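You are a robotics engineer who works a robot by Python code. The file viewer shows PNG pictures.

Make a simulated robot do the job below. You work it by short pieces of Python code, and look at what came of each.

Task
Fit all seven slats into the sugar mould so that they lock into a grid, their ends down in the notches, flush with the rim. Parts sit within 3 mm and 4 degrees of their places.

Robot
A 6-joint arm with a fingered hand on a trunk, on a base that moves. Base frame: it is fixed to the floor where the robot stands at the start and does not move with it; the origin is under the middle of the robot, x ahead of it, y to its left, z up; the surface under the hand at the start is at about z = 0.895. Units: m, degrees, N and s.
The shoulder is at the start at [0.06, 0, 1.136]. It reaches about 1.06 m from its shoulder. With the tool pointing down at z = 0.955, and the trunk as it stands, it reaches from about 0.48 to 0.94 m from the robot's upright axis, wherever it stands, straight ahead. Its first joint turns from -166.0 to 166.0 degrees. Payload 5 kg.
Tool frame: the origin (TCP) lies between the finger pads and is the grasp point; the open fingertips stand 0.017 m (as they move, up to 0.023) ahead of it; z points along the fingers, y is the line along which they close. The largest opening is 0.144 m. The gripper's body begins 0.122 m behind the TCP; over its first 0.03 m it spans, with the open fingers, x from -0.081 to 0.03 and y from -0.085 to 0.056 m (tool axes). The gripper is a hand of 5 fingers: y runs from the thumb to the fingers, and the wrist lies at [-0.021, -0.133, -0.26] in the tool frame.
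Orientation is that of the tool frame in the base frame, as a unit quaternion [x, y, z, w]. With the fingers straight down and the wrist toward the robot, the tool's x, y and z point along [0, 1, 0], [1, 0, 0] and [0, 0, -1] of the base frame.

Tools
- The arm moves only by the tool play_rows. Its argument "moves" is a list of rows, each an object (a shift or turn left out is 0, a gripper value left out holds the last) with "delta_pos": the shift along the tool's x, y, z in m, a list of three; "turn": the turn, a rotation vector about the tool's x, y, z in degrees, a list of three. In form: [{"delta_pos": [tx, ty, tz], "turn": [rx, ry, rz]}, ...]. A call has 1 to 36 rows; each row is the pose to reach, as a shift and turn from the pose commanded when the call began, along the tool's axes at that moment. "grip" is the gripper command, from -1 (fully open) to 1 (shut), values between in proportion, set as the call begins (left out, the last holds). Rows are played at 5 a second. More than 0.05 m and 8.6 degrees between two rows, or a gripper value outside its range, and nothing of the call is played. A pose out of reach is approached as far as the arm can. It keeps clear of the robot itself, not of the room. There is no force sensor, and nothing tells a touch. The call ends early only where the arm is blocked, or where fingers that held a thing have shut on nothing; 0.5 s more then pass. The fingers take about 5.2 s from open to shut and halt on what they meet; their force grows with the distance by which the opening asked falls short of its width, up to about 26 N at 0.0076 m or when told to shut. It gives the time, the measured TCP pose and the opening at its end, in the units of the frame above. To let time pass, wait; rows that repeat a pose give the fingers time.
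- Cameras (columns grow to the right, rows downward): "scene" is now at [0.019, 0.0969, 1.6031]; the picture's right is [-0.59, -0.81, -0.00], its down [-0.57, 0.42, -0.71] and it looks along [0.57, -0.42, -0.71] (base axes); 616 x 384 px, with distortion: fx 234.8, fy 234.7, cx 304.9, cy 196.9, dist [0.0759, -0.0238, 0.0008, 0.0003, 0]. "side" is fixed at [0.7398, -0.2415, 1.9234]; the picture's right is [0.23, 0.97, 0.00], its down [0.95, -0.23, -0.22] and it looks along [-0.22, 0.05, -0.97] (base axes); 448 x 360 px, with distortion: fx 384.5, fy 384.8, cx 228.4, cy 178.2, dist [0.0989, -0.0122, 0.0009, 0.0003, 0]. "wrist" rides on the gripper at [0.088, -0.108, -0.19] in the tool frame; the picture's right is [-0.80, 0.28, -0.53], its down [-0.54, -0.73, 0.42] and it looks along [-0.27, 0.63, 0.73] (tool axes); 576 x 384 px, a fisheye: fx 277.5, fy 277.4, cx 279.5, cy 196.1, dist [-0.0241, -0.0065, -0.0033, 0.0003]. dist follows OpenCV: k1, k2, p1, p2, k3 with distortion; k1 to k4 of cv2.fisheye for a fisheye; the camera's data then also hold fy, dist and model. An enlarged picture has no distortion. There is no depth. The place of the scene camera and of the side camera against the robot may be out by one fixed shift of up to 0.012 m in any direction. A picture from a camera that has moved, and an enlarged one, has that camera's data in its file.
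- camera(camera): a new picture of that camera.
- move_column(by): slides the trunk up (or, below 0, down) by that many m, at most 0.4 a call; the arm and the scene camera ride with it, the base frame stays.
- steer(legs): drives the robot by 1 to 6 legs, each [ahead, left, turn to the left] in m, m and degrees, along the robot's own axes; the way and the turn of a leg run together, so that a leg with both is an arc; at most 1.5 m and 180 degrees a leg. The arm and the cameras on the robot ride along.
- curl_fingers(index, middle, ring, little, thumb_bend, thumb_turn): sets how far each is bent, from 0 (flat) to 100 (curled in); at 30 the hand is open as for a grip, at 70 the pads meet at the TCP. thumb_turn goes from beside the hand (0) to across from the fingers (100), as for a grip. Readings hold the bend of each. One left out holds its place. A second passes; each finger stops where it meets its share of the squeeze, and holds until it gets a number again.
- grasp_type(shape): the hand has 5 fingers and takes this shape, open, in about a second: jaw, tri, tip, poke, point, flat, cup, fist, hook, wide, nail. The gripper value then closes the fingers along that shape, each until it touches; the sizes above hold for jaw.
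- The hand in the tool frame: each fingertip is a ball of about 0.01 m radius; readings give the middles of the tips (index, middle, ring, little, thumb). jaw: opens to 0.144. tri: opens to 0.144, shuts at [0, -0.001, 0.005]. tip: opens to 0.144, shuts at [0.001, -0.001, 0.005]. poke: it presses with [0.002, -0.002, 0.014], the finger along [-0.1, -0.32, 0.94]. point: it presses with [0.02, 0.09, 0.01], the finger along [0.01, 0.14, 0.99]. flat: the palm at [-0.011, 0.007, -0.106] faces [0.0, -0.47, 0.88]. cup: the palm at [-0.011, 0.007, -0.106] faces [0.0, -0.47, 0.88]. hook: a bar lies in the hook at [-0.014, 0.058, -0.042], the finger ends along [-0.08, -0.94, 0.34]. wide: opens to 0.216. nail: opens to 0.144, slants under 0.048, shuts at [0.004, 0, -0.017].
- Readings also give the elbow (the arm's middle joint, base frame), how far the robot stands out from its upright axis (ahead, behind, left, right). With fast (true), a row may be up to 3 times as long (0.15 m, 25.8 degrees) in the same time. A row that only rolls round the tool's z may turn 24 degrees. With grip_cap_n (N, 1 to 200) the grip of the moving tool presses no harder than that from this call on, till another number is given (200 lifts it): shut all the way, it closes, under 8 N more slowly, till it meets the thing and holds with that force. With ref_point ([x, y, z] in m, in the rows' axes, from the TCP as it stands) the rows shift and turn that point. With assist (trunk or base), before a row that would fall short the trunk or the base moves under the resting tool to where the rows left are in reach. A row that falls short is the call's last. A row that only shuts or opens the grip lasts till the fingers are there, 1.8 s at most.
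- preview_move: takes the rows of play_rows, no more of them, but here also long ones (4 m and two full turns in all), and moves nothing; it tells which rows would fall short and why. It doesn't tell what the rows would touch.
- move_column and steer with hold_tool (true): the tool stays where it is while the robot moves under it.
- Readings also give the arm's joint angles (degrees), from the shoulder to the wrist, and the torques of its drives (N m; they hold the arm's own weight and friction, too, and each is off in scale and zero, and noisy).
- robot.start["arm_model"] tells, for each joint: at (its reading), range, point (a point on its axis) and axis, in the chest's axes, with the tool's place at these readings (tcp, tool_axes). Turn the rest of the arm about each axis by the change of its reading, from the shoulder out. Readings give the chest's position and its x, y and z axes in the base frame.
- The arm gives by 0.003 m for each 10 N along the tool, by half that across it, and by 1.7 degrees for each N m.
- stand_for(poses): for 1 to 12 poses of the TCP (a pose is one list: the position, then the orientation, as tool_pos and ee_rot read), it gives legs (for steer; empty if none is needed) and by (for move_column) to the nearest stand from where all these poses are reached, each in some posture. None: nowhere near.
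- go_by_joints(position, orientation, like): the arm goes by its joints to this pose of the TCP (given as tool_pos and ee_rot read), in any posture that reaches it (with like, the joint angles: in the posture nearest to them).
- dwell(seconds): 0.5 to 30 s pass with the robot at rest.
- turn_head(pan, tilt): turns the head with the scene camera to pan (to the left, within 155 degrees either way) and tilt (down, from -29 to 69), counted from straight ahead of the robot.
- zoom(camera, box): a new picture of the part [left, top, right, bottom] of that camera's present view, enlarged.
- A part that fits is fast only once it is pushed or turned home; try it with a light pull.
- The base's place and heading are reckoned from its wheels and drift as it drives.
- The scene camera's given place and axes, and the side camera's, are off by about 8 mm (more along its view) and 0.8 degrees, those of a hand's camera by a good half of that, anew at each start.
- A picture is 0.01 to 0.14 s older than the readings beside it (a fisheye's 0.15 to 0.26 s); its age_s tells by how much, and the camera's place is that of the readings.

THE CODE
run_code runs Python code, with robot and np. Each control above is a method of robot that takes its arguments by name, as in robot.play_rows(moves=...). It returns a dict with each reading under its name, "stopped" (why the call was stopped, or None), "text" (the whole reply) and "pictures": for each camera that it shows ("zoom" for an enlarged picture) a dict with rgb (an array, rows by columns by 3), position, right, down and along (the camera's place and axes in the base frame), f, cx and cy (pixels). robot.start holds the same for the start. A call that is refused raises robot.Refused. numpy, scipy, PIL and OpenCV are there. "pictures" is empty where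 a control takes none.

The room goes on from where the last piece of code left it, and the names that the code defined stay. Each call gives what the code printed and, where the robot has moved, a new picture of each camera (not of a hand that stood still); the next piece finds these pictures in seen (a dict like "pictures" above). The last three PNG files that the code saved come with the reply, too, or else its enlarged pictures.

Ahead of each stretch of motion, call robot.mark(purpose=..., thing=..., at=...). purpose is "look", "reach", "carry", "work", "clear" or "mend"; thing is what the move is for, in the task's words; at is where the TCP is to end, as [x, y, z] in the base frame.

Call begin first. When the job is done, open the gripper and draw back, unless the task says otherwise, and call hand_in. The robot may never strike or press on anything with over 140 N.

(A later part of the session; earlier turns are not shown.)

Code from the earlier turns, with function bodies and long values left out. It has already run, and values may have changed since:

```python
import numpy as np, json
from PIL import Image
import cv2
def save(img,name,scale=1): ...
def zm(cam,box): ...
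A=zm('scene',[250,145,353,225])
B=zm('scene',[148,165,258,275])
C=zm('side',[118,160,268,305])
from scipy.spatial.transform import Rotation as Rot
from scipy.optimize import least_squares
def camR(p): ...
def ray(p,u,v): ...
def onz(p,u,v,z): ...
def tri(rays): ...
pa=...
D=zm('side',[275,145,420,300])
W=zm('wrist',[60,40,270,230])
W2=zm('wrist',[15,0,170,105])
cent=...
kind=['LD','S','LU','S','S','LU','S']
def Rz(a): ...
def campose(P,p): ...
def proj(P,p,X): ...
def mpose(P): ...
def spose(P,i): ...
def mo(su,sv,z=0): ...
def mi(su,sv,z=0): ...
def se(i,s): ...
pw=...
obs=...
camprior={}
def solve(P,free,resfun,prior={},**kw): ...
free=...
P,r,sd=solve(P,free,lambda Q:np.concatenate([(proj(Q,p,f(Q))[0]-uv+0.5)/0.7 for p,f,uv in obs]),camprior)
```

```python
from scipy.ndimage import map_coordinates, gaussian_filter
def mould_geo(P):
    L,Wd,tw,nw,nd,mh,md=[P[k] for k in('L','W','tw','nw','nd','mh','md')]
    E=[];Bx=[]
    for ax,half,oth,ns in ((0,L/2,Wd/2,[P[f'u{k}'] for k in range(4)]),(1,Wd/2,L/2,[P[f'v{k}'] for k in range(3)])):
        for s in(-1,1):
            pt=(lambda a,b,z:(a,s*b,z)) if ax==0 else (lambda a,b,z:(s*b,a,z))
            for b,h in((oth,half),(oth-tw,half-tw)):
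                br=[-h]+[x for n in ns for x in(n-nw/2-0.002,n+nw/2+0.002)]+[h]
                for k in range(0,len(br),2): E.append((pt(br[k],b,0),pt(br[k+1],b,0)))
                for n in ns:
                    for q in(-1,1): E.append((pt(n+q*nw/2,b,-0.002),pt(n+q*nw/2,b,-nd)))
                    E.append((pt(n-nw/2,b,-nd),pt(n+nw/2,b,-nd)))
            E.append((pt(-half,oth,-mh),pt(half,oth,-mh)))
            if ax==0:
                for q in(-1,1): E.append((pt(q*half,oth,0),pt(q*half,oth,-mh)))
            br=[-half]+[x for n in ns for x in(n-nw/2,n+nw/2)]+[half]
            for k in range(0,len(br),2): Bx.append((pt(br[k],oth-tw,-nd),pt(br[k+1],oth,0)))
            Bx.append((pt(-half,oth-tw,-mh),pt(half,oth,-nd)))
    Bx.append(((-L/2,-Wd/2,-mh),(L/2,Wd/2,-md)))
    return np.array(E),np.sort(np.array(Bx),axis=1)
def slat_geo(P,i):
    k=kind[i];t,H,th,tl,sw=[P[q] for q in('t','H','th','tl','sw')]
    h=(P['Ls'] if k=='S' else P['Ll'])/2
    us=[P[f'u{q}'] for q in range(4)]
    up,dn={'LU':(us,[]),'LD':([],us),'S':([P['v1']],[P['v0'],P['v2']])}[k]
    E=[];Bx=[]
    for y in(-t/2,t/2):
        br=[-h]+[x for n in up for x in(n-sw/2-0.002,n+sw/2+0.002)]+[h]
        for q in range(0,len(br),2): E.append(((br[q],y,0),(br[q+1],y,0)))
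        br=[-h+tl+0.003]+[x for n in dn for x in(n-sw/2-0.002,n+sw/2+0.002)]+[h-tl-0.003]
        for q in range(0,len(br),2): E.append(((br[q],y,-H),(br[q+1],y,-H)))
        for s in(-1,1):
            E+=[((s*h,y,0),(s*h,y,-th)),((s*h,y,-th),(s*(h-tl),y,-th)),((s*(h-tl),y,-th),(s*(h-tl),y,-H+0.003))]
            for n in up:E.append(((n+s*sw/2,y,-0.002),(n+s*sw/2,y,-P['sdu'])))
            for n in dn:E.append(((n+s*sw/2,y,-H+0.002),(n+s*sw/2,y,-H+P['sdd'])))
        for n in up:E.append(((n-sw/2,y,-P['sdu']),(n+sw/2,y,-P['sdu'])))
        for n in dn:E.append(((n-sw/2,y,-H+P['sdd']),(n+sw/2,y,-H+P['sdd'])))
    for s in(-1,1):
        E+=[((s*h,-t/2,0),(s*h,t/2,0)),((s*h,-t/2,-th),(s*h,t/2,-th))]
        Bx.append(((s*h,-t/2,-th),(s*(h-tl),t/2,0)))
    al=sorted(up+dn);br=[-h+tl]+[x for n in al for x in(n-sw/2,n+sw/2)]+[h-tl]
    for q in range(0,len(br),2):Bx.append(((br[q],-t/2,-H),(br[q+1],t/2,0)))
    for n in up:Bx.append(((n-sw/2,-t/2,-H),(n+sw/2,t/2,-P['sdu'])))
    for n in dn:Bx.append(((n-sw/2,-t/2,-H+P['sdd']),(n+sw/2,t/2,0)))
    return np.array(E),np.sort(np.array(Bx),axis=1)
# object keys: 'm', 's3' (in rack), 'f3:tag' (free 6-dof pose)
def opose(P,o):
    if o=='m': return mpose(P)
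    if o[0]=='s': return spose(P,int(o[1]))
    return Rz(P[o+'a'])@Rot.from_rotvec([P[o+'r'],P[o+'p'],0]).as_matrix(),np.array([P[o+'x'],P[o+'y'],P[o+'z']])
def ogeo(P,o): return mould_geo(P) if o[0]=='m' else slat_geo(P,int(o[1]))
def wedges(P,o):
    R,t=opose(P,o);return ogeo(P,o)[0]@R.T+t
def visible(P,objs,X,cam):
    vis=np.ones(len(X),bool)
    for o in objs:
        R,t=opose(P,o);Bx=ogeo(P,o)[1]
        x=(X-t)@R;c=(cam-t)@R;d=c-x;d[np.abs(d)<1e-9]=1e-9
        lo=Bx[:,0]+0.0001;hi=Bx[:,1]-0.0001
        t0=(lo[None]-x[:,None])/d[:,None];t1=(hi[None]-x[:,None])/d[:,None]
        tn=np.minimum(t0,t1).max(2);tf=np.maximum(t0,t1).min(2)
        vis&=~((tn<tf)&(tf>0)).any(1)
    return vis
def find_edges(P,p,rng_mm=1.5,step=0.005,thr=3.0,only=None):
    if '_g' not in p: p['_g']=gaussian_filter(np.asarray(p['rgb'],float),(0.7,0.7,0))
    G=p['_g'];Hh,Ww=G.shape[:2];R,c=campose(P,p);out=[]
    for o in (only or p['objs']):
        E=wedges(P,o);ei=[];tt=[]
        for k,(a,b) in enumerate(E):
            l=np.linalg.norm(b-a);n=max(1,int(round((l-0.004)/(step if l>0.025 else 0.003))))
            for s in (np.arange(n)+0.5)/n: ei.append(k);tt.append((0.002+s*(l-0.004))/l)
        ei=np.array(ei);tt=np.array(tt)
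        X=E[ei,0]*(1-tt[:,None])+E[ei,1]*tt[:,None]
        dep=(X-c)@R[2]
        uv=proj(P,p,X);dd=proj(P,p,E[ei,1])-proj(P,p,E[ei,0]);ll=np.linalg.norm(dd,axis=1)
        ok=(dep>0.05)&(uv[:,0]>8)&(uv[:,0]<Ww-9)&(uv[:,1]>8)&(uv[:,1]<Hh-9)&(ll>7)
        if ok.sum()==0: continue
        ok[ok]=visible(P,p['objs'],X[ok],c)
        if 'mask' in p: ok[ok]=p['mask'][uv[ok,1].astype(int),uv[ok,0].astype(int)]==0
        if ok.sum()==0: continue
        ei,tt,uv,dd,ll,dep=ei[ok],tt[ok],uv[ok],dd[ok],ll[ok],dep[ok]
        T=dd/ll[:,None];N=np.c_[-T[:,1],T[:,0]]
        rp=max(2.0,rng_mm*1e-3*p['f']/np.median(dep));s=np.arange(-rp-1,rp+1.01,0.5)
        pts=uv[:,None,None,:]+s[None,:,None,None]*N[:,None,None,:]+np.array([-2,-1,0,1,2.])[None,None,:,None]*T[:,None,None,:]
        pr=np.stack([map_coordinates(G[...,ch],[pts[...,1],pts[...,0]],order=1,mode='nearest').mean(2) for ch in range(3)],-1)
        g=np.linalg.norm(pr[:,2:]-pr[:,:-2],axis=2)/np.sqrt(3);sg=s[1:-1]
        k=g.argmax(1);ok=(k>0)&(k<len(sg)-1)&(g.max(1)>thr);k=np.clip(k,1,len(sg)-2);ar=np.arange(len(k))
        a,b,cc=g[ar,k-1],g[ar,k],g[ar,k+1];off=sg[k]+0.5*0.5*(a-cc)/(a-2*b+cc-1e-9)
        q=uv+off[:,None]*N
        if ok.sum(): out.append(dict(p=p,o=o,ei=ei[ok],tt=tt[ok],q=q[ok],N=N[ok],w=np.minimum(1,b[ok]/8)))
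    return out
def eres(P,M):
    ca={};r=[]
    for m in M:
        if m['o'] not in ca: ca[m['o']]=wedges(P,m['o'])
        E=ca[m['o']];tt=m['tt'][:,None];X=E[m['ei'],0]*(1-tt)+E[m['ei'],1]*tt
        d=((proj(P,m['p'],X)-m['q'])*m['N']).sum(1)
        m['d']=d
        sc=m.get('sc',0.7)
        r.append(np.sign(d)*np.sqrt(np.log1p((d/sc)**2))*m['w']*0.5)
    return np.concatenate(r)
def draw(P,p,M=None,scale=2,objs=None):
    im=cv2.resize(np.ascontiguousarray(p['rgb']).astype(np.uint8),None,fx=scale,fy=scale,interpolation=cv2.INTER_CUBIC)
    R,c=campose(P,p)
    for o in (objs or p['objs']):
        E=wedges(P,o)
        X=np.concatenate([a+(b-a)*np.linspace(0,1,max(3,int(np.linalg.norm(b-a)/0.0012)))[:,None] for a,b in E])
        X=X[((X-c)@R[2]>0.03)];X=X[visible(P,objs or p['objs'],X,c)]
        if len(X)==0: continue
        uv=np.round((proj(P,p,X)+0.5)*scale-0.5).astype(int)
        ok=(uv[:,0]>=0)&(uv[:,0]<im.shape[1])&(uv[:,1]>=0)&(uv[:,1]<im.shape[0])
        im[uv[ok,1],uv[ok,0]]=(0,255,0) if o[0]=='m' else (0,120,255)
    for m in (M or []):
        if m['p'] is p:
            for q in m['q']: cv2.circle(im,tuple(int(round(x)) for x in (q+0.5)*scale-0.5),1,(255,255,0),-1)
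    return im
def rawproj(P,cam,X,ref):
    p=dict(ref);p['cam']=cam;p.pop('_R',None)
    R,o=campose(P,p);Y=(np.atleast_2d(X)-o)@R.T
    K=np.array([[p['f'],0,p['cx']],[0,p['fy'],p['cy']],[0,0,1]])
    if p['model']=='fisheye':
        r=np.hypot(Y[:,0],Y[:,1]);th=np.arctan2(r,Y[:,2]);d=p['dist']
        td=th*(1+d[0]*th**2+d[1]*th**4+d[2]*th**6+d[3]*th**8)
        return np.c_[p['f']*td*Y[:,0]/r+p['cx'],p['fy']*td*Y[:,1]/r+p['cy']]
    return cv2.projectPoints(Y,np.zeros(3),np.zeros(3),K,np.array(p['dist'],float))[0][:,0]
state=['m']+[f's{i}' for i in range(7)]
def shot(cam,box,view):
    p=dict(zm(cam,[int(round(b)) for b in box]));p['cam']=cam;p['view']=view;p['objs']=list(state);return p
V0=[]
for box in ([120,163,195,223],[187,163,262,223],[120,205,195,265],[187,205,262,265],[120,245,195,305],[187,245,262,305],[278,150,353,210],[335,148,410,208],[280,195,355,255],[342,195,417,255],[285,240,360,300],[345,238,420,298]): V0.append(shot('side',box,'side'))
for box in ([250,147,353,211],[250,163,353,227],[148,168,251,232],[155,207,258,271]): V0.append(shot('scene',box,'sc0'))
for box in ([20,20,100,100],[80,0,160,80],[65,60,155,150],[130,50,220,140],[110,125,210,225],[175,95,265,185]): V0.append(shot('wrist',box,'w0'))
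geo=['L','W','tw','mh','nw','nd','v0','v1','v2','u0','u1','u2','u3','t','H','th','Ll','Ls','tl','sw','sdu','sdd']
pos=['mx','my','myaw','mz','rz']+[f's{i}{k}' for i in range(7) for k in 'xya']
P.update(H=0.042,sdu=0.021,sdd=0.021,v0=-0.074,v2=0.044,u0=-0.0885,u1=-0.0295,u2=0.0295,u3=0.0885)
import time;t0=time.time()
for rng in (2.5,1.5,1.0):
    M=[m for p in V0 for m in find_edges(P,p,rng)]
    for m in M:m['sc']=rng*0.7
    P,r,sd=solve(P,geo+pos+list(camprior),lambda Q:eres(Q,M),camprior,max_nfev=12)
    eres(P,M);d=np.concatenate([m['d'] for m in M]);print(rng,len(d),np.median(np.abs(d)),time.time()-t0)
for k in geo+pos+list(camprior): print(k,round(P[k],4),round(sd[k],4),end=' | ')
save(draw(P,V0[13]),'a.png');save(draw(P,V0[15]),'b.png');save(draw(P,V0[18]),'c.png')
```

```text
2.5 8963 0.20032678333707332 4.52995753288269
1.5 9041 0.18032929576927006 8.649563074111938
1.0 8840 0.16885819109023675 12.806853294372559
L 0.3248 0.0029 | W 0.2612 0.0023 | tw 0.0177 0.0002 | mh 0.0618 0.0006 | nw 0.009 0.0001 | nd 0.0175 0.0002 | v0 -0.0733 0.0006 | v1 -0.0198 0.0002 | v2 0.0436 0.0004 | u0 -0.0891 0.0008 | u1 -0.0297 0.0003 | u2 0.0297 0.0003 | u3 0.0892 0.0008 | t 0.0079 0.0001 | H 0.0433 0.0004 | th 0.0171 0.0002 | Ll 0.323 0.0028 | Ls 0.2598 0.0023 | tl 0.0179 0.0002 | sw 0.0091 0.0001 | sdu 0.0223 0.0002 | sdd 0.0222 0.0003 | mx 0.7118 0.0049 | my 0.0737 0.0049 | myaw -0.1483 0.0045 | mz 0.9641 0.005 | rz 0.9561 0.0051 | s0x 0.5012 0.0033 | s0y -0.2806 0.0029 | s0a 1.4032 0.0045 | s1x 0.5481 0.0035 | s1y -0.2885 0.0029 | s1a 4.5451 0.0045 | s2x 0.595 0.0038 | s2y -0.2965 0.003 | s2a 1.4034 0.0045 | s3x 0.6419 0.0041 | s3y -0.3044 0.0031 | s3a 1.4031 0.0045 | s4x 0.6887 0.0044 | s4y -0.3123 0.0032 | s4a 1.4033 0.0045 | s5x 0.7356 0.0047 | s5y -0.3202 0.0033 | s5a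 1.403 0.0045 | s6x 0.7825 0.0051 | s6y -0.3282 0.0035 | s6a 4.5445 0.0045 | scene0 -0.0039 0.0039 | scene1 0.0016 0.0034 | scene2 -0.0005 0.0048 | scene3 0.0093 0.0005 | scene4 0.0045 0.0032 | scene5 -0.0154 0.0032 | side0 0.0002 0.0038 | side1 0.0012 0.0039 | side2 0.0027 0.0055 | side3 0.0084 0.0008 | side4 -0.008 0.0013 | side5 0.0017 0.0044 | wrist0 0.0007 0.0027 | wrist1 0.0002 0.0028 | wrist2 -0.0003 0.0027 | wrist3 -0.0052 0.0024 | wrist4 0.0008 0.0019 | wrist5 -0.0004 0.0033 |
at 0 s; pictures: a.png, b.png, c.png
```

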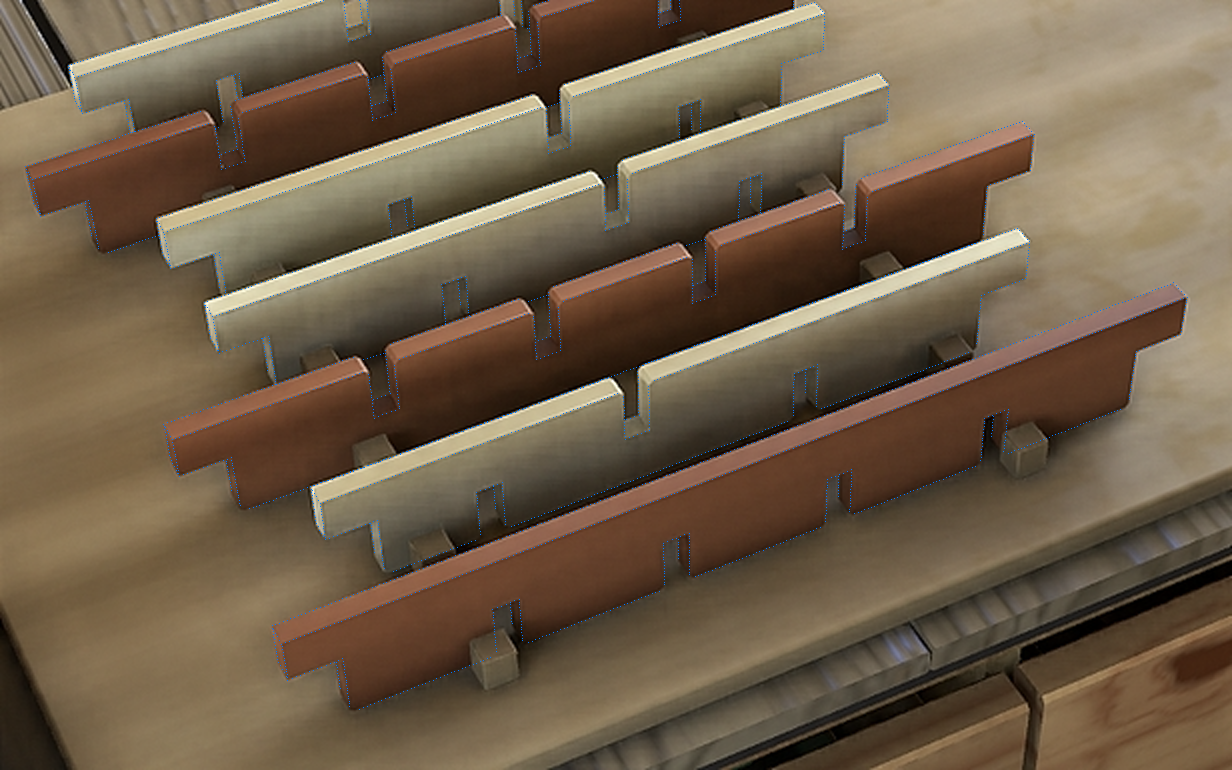

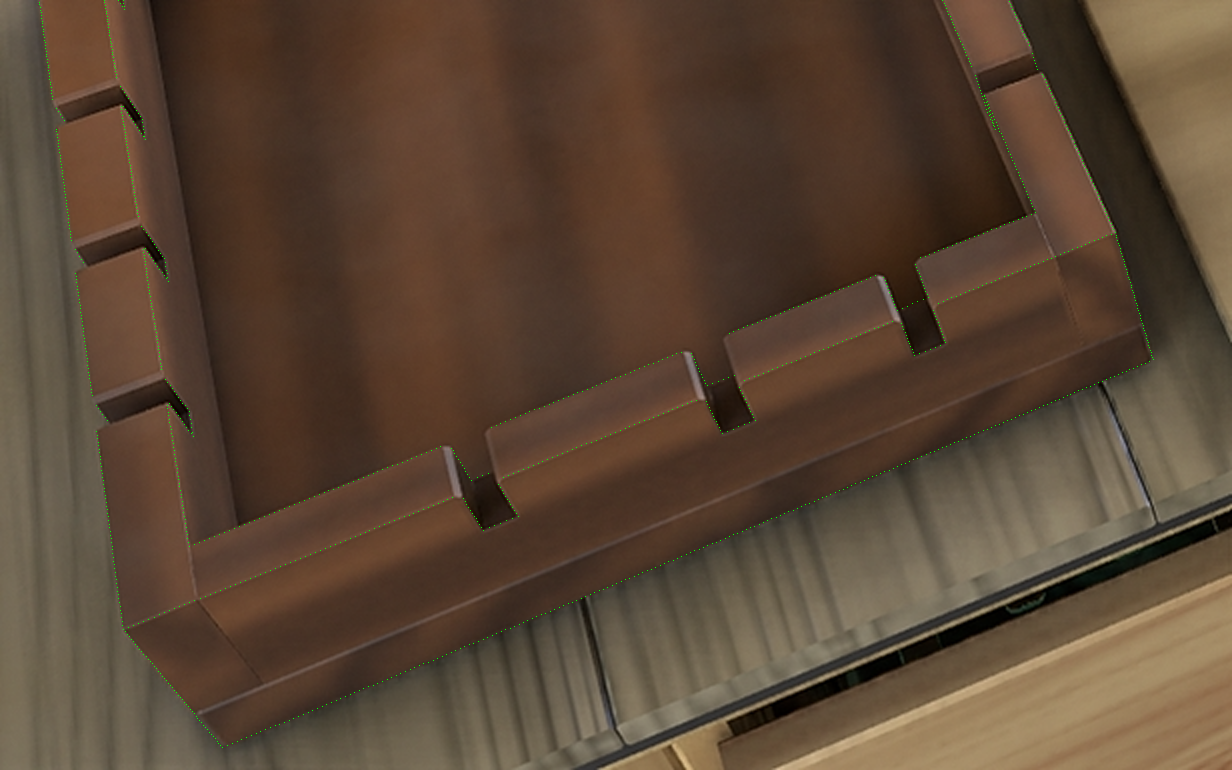

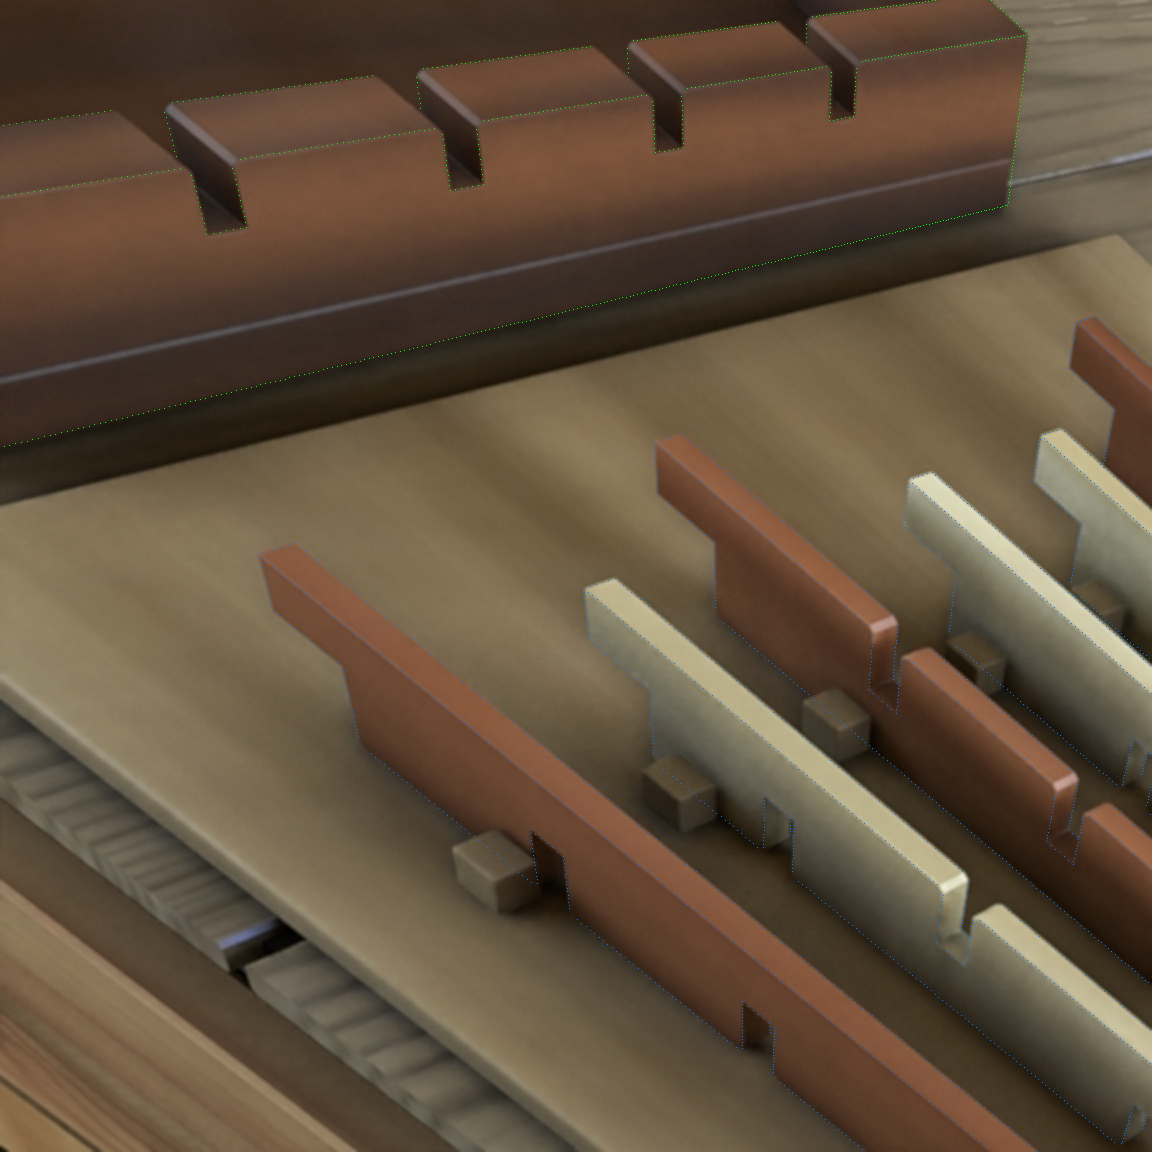

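```python
am=robot.start['arm_model']
AT=np.array(am['at']);RG=np.array(am['range']);PT=np.array(am['point']);AX=np.array(am['axis'])
def fk(q,chest=np.array([0,-0.001,1.135]),pts=False):
    R=np.eye(3);t=np.zeros(3);js=[]
    for j in range(7):
        js.append(R@PT[j]+t+chest)
        if j==2: continue
        r=cv2.Rodrigues(AX[j]/np.linalg.norm(AX[j])*np.radians(q[j]-AT[j]))[0]
        t=t+R@(PT[j]-r@PT[j]);R=R@r
    out=(R@np.array(am['tcp'])+t+chest,R@np.array(am['tool_axes']).T)
    return (out,js) if pts else out
J=[0,1,3,4,5,6]
def ik(p,R,q0,chest=np.array([0,-0.001,1.135]),lim=True):
    def f(x):
        q=np.zeros(7);q[J]=x;a,b=fk(q,chest)
        return np.r_[(a-p)*1000,Rot.from_matrix(b@R.T).as_rotvec()*300]
    bd=(RG[J,0],RG[J,1]) if lim else (-np.inf,np.inf)
    r=least_squares(f,np.clip(np.array(q0,float)[J],RG[J,0]+.01,RG[J,1]-.01) if lim else np.array(q0,float)[J],bounds=bd)
    q=np.zeros(7);q[J]=r.x;return q,np.linalg.norm(r.fun)
R0=np.array([[0,1,0],[1,0,0],[0,0,-1.]]).T
def Rt(yaw): return Rz(np.radians(yaw))@R0
np.set_printoptions(precision=1)
def sweep(p,y0,y1):
    q,_=ik(p,Rt(y0),[20,20,0,80,0,60,-90])
    for y in np.linspace(y0,y1,10): q,e=ik(p,Rt(y),q,lim=False)
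    return q,round(e,1)
for i in range(7):
    p=np.array([P[f's{i}x'],P[f's{i}y'],0.945]);print('s',i,sweep(p,-9.6,-9.6),'+',sweep(p,-9.6,170.4),'-',sweep(p,-9.6,-189.6))
Rm,tm=mpose(P)
for k in range(3):
    p=Rm@np.array([0,P[f'v{k}'],-0.01])+tm;print('v',k,'+',sweep(p,-8.5,81.5),'-',sweep(p,-8.5,-98.5))
for k in range(4):
    p=Rm@np.array([P[f'u{k}'],0,-0.01])+tm;print('u',k,sweep(p,-8.5,-8.5),'+',sweep(p,-8.5,171.5),'-',sweep(p,-8.5,-188.5))
np.set_printoptions(precision=4)
```

```text
s 0 (array([ 42.4,  10.7,   0. , 125.8,  54.3,  25.4, -92.5]), np.float64(0.0)) + (array([  26.1,   41.9,    0. ,   77.5,  -50. ,  118.7, -234.6]), np.float64(0.0)) - (array([  26.1,   41.9,    0. ,   77.5,  210.4, -118.8,   25.8]), np.float64(0.0))
s 1 (array([ 39.1,  16.1,   0. , 118.4,  49.4,  24.4, -84.2]), np.float64(0.0)) + (array([  24.9,   49.9,    0. ,   63.6,  -55.2,  128.2, -240.2]), np.float64(0.0)) - (array([ 24.9,  49.9,   0. ,  63.6, -55.2, 128.2, 119.8]), np.float64(0.0))
s 2 (array([ 36.4,  21.5,   0. , 110.4,  43. ,  24.4, -75.3]), np.float64(0.0)) + (array([  24. ,   60.6,    0. ,   44.6,  -65.8,  143.6, -251.5]), np.float64(0.0)) - (array([ 24. ,  60.6,   0. ,  44.6, -65.8, 143.6, 108.5]), np.float64(0.0))
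s 3 (array([ 34.2,  27.2,   0. , 101.7,  35.6,  25.4, -66.3]), np.float64(0.0)) + (array([  23. ,   73.6,    0. ,   20.5,  -99.5,  180. , -285.9]), np.float64(13.1)) - (array([ 23. ,  73.6,   0. ,  20.5, -99.5, 180. ,  74.1]), np.float64(13.1))
s 4 (array([ 32.2,  33.2,   0. ,  92.1,  28. ,  27.6, -58. ]), np.float64(0.0)) + (array([  22.1,   77.4,    0. ,   12.7,  -99.2,  179.7, -285.5]), np.float64(46.1)) - (array([ 22.1,  77.4,   0. ,  12.7, -99.2, 179.7,  74.5]), np.float64(46.1))
s 5 (array([ 30.5,  39.7,   0. ,  81.3,  20.7,  31. , -50.8]), np.float64(0.0)) + (array([  21.3,   77.6,    0. ,   11.8, -120.5,  202.1, -306.4]), np.float64(80.5)) - (array([  21.3,   77.6,    0. ,   11.8, -120.5,  202.1,   53.5]), np.float64(80.5))
s 6 (array([ 29.1,  47.2,   0. ,  68.5,  13.8,  36. , -45. ]), np.float64(0.0)) + (array([  20.6,   77.4,    0. ,   11.8,  -67.9,  146.6, -253.6]), np.float64(114.6)) - (array([ 20.6,  77.4,   0. ,  11.8, -67.9, 146.6, 106.4]), np.float64(114.6))
v 0 + (array([  11.8,   43.7,    0. ,   73.1,   15.3,   84. , -133.5]), np.float64(0.0)) - (array([-12. ,  43.3,   0. ,  73.8, -63.8,  95.7,  93.1]), np.float64(0.0))
v 1 + (array([   7.1,   43.5,    0. ,   73.4,   17.6,   80.5, -128.9]), np.float64(0.0)) - (array([-16.3,  46.9,   0. ,  67.5, -64.7, 101.5,  92.3]), np.float64(0.0))
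v 2 + (array([   1.6,   44.3,    0. ,   72. ,   19.5,   77. , -123.2]), np.float64(0.0)) - (array([-21. ,  52.7,   0. ,  57.5, -66.9, 109.7,  89.7]), np.float64(0.0))
u 0 (array([-11.2,  12.6,   0. , 121.5, -53.1,  18.1,  58.9]), np.float64(0.0)) + (array([  -7.2,   52.9,    0. ,   57.1,  -40. ,  134.1, -214.5]), np.float64(0.0)) - (array([ -7.2,  52.9,   0. ,  57.1, -40. , 134.1, 145.5]), np.float64(0.0))
u 1 (array([ -8.9,  20.1,   0. , 110.9, -43.3,  19.4,  46.5]), np.float64(0.0)) + (array([  -6. ,   70.8,    0. ,   24.7,  -79.9,  180. , -253.3]), np.float64(2.2)) - (array([ -6. ,  70.8,   0. ,  24.7, -79.9, 180. , 106.7]), np.float64(2.2))
u 2 (array([ -7.1,  27.8,   0. ,  99.2, -34.7,  22.3,  34.6]), np.float64(0.0)) + (array([  -4.9,   75.6,    0. ,   14.8,  -80.4,  179.9, -254.2]), np.float64(42.7)) - (array([ -4.9,  75.6,   0. ,  14.8, -80.4, 179.9, 105.8]), np.float64(42.7))
u 3 (array([ -5.6,  36. ,   0. ,  86. , -28.4,  27. ,  24.4]), np.float64(0.0)) + (array([  -4. ,   76.8,    0. ,   11.7, -102.1,  201.5, -276.6]), np.float64(85.7)) - (array([ -4. ,  76.8,   0. ,  11.8, -60.5, 158.4, 125. ]), np.float64(85.7))
at 0 s; pictures: none, as the robot has not moved
```

```python
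from scipy.interpolate import BSpline
CMD=dict(p=np.array(robot.start['tool_pos'],float),R=Rot.from_quat(robot.start['ee_rot']).as_matrix())
LOG=[];last=robot.start
def yawof(R): return np.degrees(np.arctan2(R[1,1],R[0,1]))
def rows_of(poses):
    return [dict(delta_pos=(CMD['R'].T@(p-CMD['p'])).tolist(),turn=np.degrees(Rot.from_matrix(CMD['R'].T@R).as_rotvec()).tolist()) for p,R in poses]
def report(r):
    Rm_=Rot.from_quat(r['ee_rot']).as_matrix()
    print('t',r['time_s'],'stopped',r['stopped'],'pos',r['tool_pos'],'err mm',np.round((np.array(r['tool_pos'])-CMD['p'])*1000,1),'rot err',np.round(np.degrees(Rot.from_matrix(Rm_@CMD['R'].T).as_rotvec()),2),'w',r['grip_width'])
    print(' tips',np.array(r['fingertips']).tolist(),'bend',r['bend']);print(' q',r['joint angles'],'tau',r['joint torques'])
def play(poses,**kw):
    global last
    r=robot.play_rows(moves=rows_of(poses),**kw)
    CMD['p'],CMD['R']=poses[-1][0].copy(),poses[-1][1].copy()
    last=r;LOG.append((dict(CMD),{k:v for k,v in r.items() if k!='pictures'}));report(r)
    if r['stopped']: print(r['text'])
    return r
def path(ctrl,R1=None,turn=None,win=(0,1),vmax=0.042,wmax=8.0,ramp=3.0,ramp_end=None):
    """smooth path through a control polygon; turn = yaw (deg) taken on the way, rest of the rotation blended"""
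    pts=np.array([CMD['p']]+[np.array(c,float) for c in ctrl]);n=len(pts);k=min(2,n-1)
    kn=np.r_[[0]*k,np.linspace(0,1,n-k+1),[1]*k];u=np.linspace(0,1,600);X=BSpline(kn,pts,k)(u)
    R1=CMD['R'] if R1 is None else R1
    dy=(yawof(R1)-yawof(CMD['R'])+180)%360-180
    if turn is not None: dy+=360*round((turn-dy)/360)
    rest=Rot.from_matrix((Rz(np.radians(dy))@CMD['R']).T@R1).as_rotvec()
    ds=np.linalg.norm(np.diff(X,axis=0),axis=1);s=np.r_[0,np.cumsum(ds)];s=s/s[-1] if s[-1]>1e-9 else u
    a=np.clip((s-win[0])/(win[1]-win[0]),0,1)
    if win!=(0,1):
        e=0.15;a=np.where(a<e,a*a/(2*e),np.where(a>1-e,1-e-(1-a)**2/(2*e),a-e/2))/(1-e)
    ang=abs(dy)+np.degrees(np.linalg.norm(rest))
    c=np.r_[0,np.cumsum(((ds/vmax)**4+(np.diff(a)*ang/wmax)**4)**.25+1e-12)]
    re=ramp if ramp_end is None else ramp_end
    for N in range(1,200):
        tt=np.linspace(0,N,N*20+1);v=np.minimum(1,np.minimum(tt/ramp,(N-tt)/re));S=np.r_[0,np.cumsum((v[1:]+v[:-1])/2/20)]
        if S[-1]>=c[-1]:break
    S=S[20::20]/S[-1]*c[-1];out=[]
    for x in S:
        al=np.interp(x,c,a)
        out.append((np.array([np.interp(x,c,X[:,j]) for j in range(3)]),Rz(np.radians(dy*al))@CMD['R']@Rot.from_rotvec(rest*al).as_matrix()))
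    return out
def gv(w): return 1-2*w/0.144
Rs,ts=spose(P,2)
tgt=ts+np.array([0,0,0.035])+Rs[:,0]*0.002
Rg=Rt(np.degrees(P['s2a'])-90)
po=path([tgt+[-0.02,-0.02,0.10],tgt],Rg)
print(len(po));print(robot.preview_move(moves=rows_of(po))['text'])
robot.mark(purpose='reach',thing='long slat with slots up (first)',at=(ts+[0,0,-0.005]).tolist())
r=robot.grasp_type(shape='tri');print(r['text'])
r=play(po,grip=gv(0.030))
print(r['text'])
```

```text
12
every row is in reach
fingertips at the last pose, as now bent (base frame): [[0.677, -0.298, 0.986], [0.674, -0.323, 0.985], [0.671, -0.346, 0.991], [0.665, -0.367, 1.018], [0.514, -0.28, 0.988]]
time_s: 0.9
tool_pos: [0.3729, -0.5134, 1.1739]
ee_rot: [0.708, 0.707, 0.001, -0.001]
grip_width: 0.1434
shape: tri
bend: [30.0, 30.0, 94.0, 93.0, 31.0, 97.0]
fingertips: [[0.0117, 0.0808, 0.0051], [-0.0133, 0.0814, 0.0061], [-0.0356, -0.0099, -0.0765], [-0.0519, -0.0128, -0.0803], [0.0002, -0.0828, 0.0027]]
joint angles: [71.3, 18.8, 0.0, 79.8, 12.1, 85.4, -104.8]
joint torques: [-0.36, -27.57, -0.44, -17.16, 2.05, 0.66, -0.15]
elbow: [0.1097, -0.1435, 1.4572]
trunk travel left (down, up): [-0.545, 0.045]
robot x, y, heading: [-0.0012, -0.0009, 0.1]
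stands out: [0.481, 0.319, 0.319, 0.602]
chest position: [0.0001, -0.0012, 1.1351]
chest axes: [[1.0, 0.0, -0.0002], [0.0, 1.0, 0.0011], [0.0002, -0.0011, 1.0]]
head pan, tilt: [-36.0, 45.0]
t 4.3 stopped None pos [0.5969, -0.2939, 0.9911] err mm [1.6 0.6 0. ] rot err [-0.26 -0.22  0.26] w 0.0294
 tips [[0.0124, 0.0247, 0.0053], [-0.0119, 0.025, 0.0062], [-0.0354, -0.0097, -0.079], [-0.052, -0.0119, -0.0885], [-0.0005, -0.027, 0.0046]] bend [62.0, 62.0, 95.0, 96.0, 62.0, 100.0]
 q [36.1, 17.0, 0.0, 109.1, 32.6, 28.8, -66.5] tau [0.29, -25.43, 0.54, -17.44, 0.73, -0.67, -0.18]
time_s: 4.3
tool_pos: [0.5969, -0.2939, 0.9911]
ee_rot: [0.762, 0.647, 0.0, 0.003]
grip_width: 0.0294
shape: tri
bend: [62.0, 62.0, 95.0, 96.0, 62.0, 100.0]
fingertips: [[0.0124, 0.0247, 0.0053], [-0.0119, 0.025, 0.0062], [-0.0354, -0.0097, -0.079], [-0.052, -0.0119, -0.0885], [-0.0005, -0.027, 0.0046]]
joint angles: [36.1, 17.0, 0.0, 109.1, 32.6, 28.8, -66.5]
joint torques: [0.29, -25.43, 0.54, -17.44, 0.73, -0.67, -0.18]
elbow: [0.1734, -0.0835, 1.4644]
joints allow a turn about the tool's z of: [0.0, -100.0]
trunk travel left (down, up): [-0.545, 0.045]
robot x, y, heading: [-0.0012, -0.0009, 0.1]
stands out: [0.675, 0.319, 0.319, 0.386]
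chest position: [0.0013, -0.0011, 1.1349]
chest axes: [[1.0, 0.0, -0.0008], [0.0, 1.0, 0.0005], [0.0008, -0.0005, 1.0]]
head pan, tilt: [-36.0, 45.0]
at 4 s; pictures: scene, wrist, side
```

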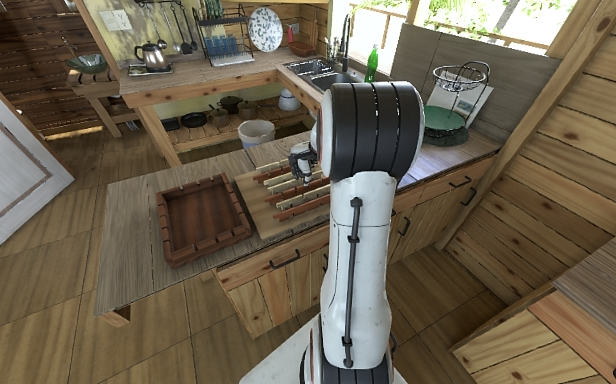

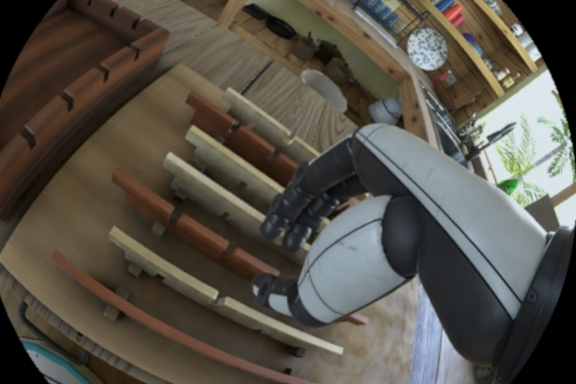

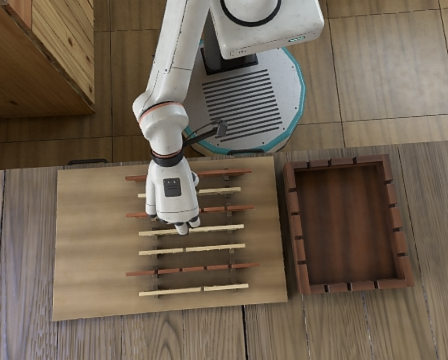

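```python
def meas(r=None):
    r=r or last
    return np.array(r['tool_pos'],float),Rot.from_quat(r['ee_rot']).as_matrix()
def tipsw(r=None):
    r=r or last;p,R=meas(r);return np.array(r['fingertips'])@R.T+p
def drawtips(im,P,p,scale=2,r=None):
    T=tipsw(r)[[0,1,4]];R,c=campose(P,p)
    for X,uv in zip(T,proj(P,p,T)):
        cv2.circle(im,tuple(int(x) for x in np.round((uv+.5)*scale)),int(0.01*p['f']*scale/((X-c)@R[2])),(255,0,255),1)
        cv2.circle(im,tuple(int(x) for x in np.round((uv+.5)*scale)),2,(255,0,255),-1)
    return im
HANDPOLY=np.array([(256,232),(275,190),(298,158),(345,132),(375,118),(410,124),(470,170),(576,215),(576,384),(470,384),(420,335),(400,290),(345,325),(310,335),(280,315),(245,298),(248,270),(290,268),(300,255),(280,255)])
WREF=seen['wrist']
def wmask(p,poly=None):
    m=np.zeros((384,576),np.uint8);cv2.fillPoly(m,[HANDPOLY if poly is None else poly],1)
    h,w=p['rgb'].shape[:2];u,v=np.meshgrid(np.arange(w),np.arange(h));x=(u-p['cx'])/p['f'];y=(v-p['cy'])/p['f']
    r=np.hypot(x,y)+1e-9;th=np.arctan(r);d=WREF['dist'];td=th*(1+d[0]*th**2+d[1]*th**4+d[2]*th**6+d[3]*th**8)
    U=WREF['f']*td*x/r+WREF['cx'];V=WREF['f']*td*y/r+WREF['cy']
    p['mask']=m[np.clip(V,0,383).astype(int),np.clip(U,0,575).astype(int)];return p
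V1=[wmask(shot('wrist',b,'w1')) for b in ([60,10,180,130],[15,100,115,200],[150,75,290,215],[100,160,250,310],[230,270,340,380],[45,240,165,350])]
R1read=last
F1=[shot('wrist',[235,170,375,320],'w1'),shot('scene',[260,135,340,195],'sc1'),shot('side',[145,190,215,246],'side')]
def addview(v):
    for k in range(6): P.setdefault(f'{v}_{k}',0.0)
    return [f'{v}_{k}' for k in range(6)]
def vprior(v,st=0.0008,sr=0.002): return {f'{v}_{k}':(0,st if k<3 else sr) for k in range(6)}
def fit(P,views,free,prior={},rngs=(4,2.5,1.5,1.0),only=None,quiet=False):
    for rng in rngs:
        M=[m for p in views for m in find_edges(P,p,rng,only=only)]
        for m in M:m['sc']=rng*0.7
        P,r,sd=solve(P,free,lambda Q:eres(Q,M),prior,max_nfev=12)
    eres(P,M);d=np.concatenate([m['d'] for m in M])
    if not quiet: print('fit n',len(d),'med px',round(np.median(np.abs(d)),2))
    return P,M,sd
fr=addview('w1')
P,M1,sd=fit(P,V1,fr,rngs=(6,4,2.5,1.5,1))
print([round(P[k],4) for k in fr])
addview('w0')
pr={**camprior,**vprior('w0'),**vprior('w1')}
M0=[m for p in V0 for m in find_edges(P,p,1.0)]
P,r,sd=solve(P,geo+pos+list(pr),lambda Q:eres(Q,M0+M1),pr,max_nfev=40)
for k in geo+pos+list(pr): print(k,round(P[k],4),round(sd[k],4),end=' | ')
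for p,n in zip(F1,'abc'): save(drawtips(draw(P,p),P,p),n+'.png')
```

```text
fit n 1243 med px 0.19
[np.float64(0.0018), np.float64(0.0031), np.float64(-0.0024), np.float64(-0.0001), np.float64(0.0019), np.float64(0.0011)]
L 0.3279 0.001 | W 0.2637 0.0008 | tw 0.0178 0.0001 | mh 0.0625 0.0003 | nw 0.0091 0.0001 | nd 0.0176 0.0001 | v0 -0.074 0.0002 | v1 -0.02 0.0001 | v2 0.044 0.0002 | u0 -0.09 0.0003 | u1 -0.03 0.0001 | u2 0.03 0.0001 | u3 0.0901 0.0003 | t 0.008 0.0 | H 0.0437 0.0002 | th 0.0172 0.0001 | Ll 0.326 0.001 | Ls 0.2623 0.0008 | tl 0.018 0.0001 | sw 0.0092 0.0001 | sdu 0.0226 0.0001 | sdd 0.0224 0.0002 | mx 0.7172 0.0029 | my 0.0763 0.003 | myaw -0.15 0.0028 | mz 0.9596 0.003 | rz 0.9515 0.003 | s0x 0.5039 0.0026 | s0y -0.281 0.0026 | s0a 1.4012 0.0029 | s1x 0.5512 0.0026 | s1y -0.2891 0.0026 | s1a 4.5431 0.0029 | s2x 0.5985 0.0026 | s2y -0.2972 0.0026 | s2a 1.4015 0.0029 | s3x 0.6459 0.0026 | s3y -0.3052 0.0026 | s3a 1.4012 0.0029 | s4x 0.6932 0.0026 | s4y -0.3133 0.0026 | s4a 1.4013 0.0029 | s5x 0.7405 0.0026 | s5y -0.3214 0.0026 | s5a 1.4012 0.0029 | s6x 0.7878 0.0026 | s6y -0.3296 0.0026 | s6a 4.5426 0.0029 | scene0 -0.0066 0.0034 | scene1 0.0029 0.0029 | scene2 -0.004 0.0033 | scene3 0.0093 0.0005 | scene4 0.0031 0.002 | scene5 -0.0168 0.002 | side0 0.0011 0.0027 | side1 0.005 0.0027 | side2 -0.0029 0.0031 | side3 0.0086 0.0008 | side4 -0.0083 0.0011 | side5 -0.0002 0.0028 | wrist0 0.0013 0.0026 | wrist1 0.0014 0.0026 | wrist2 0.0006 0.0026 | wrist3 -0.004 0.002 | wrist4 0.0008 0.0018 | wrist5 -0.0012 0.0024 | w0_0 0.0001 0.0007 | w0_1 -0.0003 0.0007 | w0_2 0.0001 0.0007 | w0_3 -0.0003 0.0014 | w0_4 -0.0008 0.0014 | w0_5 -0.0006 0.0014 | w1_0 -0.0 0.0007 | w1_1 0.0004 0.0007 | w1_2 -0.0 0.0007 | w1_3 -0.0002 0.0014 | w1_4 0.0009 0.0014 | w1_5 0.0005 0.0014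 |
at 4 s; pictures: a.png, b.png, c.png
```

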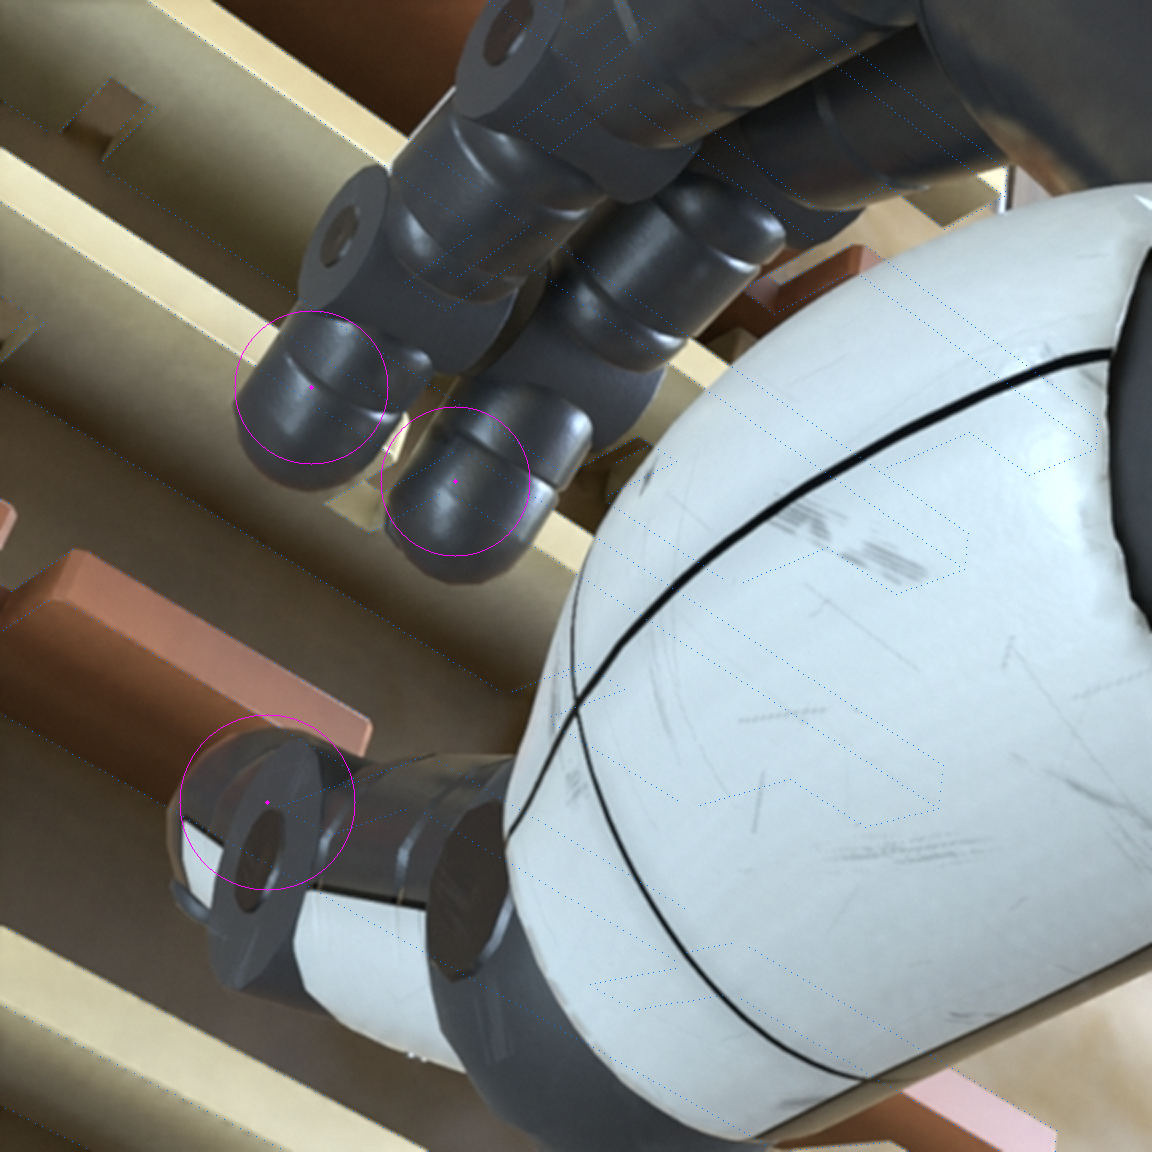

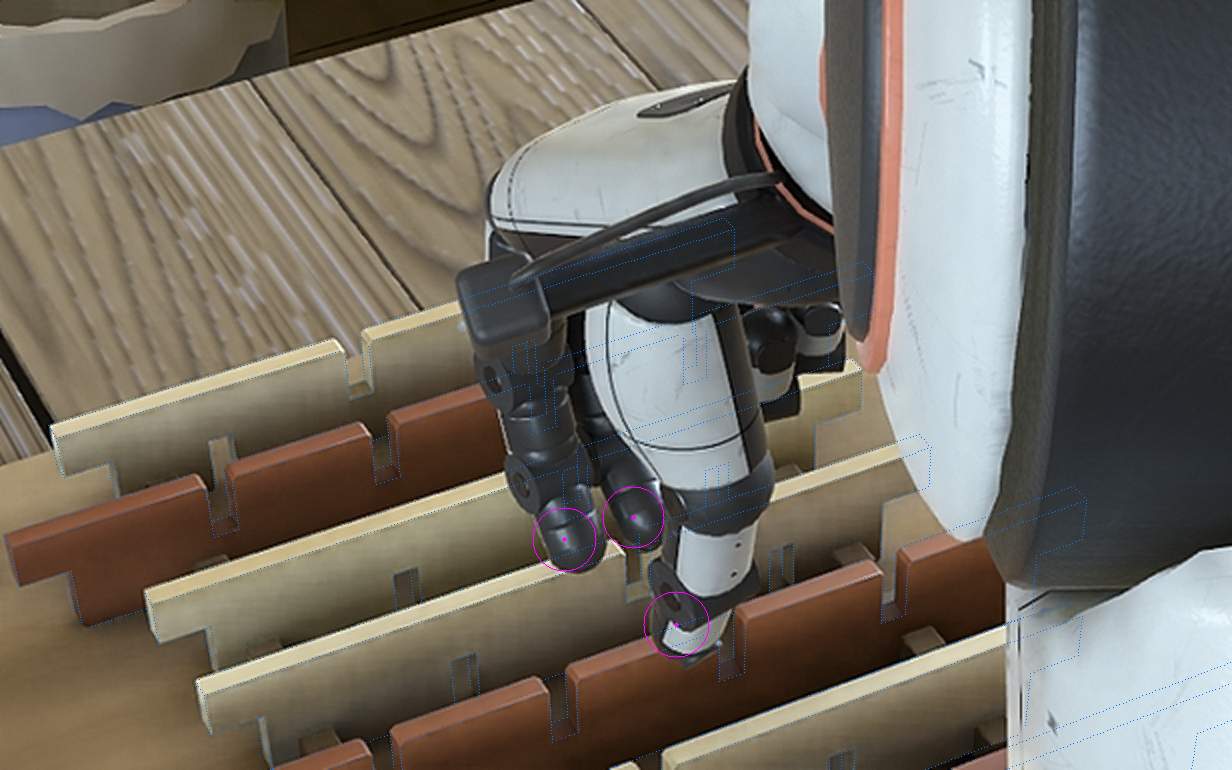

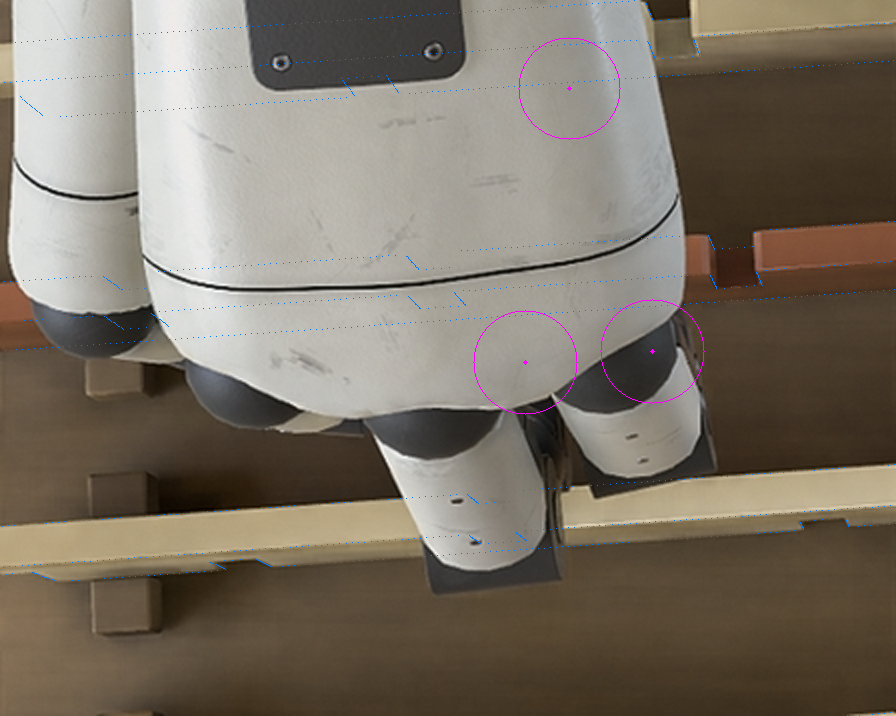

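```python
def cray(P,p,u,v):
    R,o=campose(P,p);d=R.T@np.array([(u-p['cx'])/p['f'],(v-p['cy'])/p['f'],1.0]);return o,d/np.linalg.norm(d)
pm,Rm_=meas()
for n,a,b in (('thumbIP',(258,860),(672,603)),('idxDIP',(339,237),(521,481)),('idxPIP',(508,30),(493,379)),('idxtip',(311,412),(569,541)),('midtip',(462,507),(635,519))):
    X,e=tri([cray(P,F1[0],a[0]/2-.25,a[1]/2-.25),cray(P,F1[1],b[0]/2-.25,b[1]/2-.25)]);print(n,Rm_.T@(X-pm),np.round(e,4))
P.update(L=0.328,W=0.2638,u0=-.09,u1=-.03,u2=.03,u3=.09,v0=-.074,v1=-.02,v2=.044)
```

```text
thumbIP [ 0.0087 -0.0429 -0.02  ] [0.0003 0.0003]
idxDIP [ 0.0258  0.0247 -0.0233] [0.0005 0.0005]
idxPIP [ 0.0307  0.0289 -0.0614] [0.0004 0.0004]
idxtip [0.0128 0.0188 0.0014] [0.0003 0.0003]
midtip [-0.0103  0.0182  0.0007] [0.0009 0.0009]
at 4 s; pictures: none, as the robot has not moved
```

```python
Rs,ts=spose(P,2);Rg=Rt(np.degrees(P['s2a'])-90)
des=ts+Rg[:,1]*0.0007+np.array([0.0006,0.0004,-0.008])
pm,Rm_=meas()
tgt=des-(pm-CMD['p']);Rc=Rg@Rm_.T@CMD['R']
po=path([tgt+[0,0,0.025],tgt],Rc,vmax=0.014,ramp=2)
print(len(po))
robot.mark(purpose='reach',thing='long slat with slots up (first)',at=des.tolist())
r=play(po,grip=gv(0.021))
if not r['stopped']:
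    r=play([po[-1]],grip=1)
F=[shot('wrist',[235,170,375,320],'w2'),shot('scene',[255,145,345,215],'sc2')]
for p,n in zip(F,'abc'): save(drawtips(draw(P,p),P,p),n+'.png')
```

```text
6
t 5.9 stopped None pos [0.5982, -0.2973, 0.9451] err mm [0.  0.2 1.7] rot err [-0.    0.    0.06] w 0.0209
 tips [[0.012, 0.0209, 0.0064], [-0.0126, 0.0193, 0.0057], [-0.0354, -0.0097, -0.079], [-0.052, -0.0119, -0.0885], [-0.0004, -0.0205, 0.0033]] bend [64.0, 65.0, 95.0, 96.0, 64.0, 100.0]
 q [36.1, 21.8, 0.0, 110.0, 41.9, 24.2, -73.7] tau [-1.03, -27.31, -0.68, -16.11, 0.59, -0.53, -0.11]
t 7.8 stopped None pos [0.5994, -0.2969, 0.9427] err mm [ 1.2  0.6 -0.7] rot err [-0.    0.    0.06] w 0.0044
 tips [[0.0127, 0.0129, 0.0059], [-0.0123, 0.013, 0.0053], [-0.0352, -0.0097, -0.0865], [-0.0511, -0.0098, -0.096], [-0.0003, -0.01, 0.0036]] bend [68.0, 69.0, 99.0, 100.0, 70.0, 100.0]
 q [36.1, 21.9, 0.0, 109.9, 42.0, 24.2, -73.8] tau [0.06, -27.47, 0.36, -16.47, 0.55, -0.38, -0.17]
at 8 s; pictures: scene, wrist, side, a.png, b.png
```

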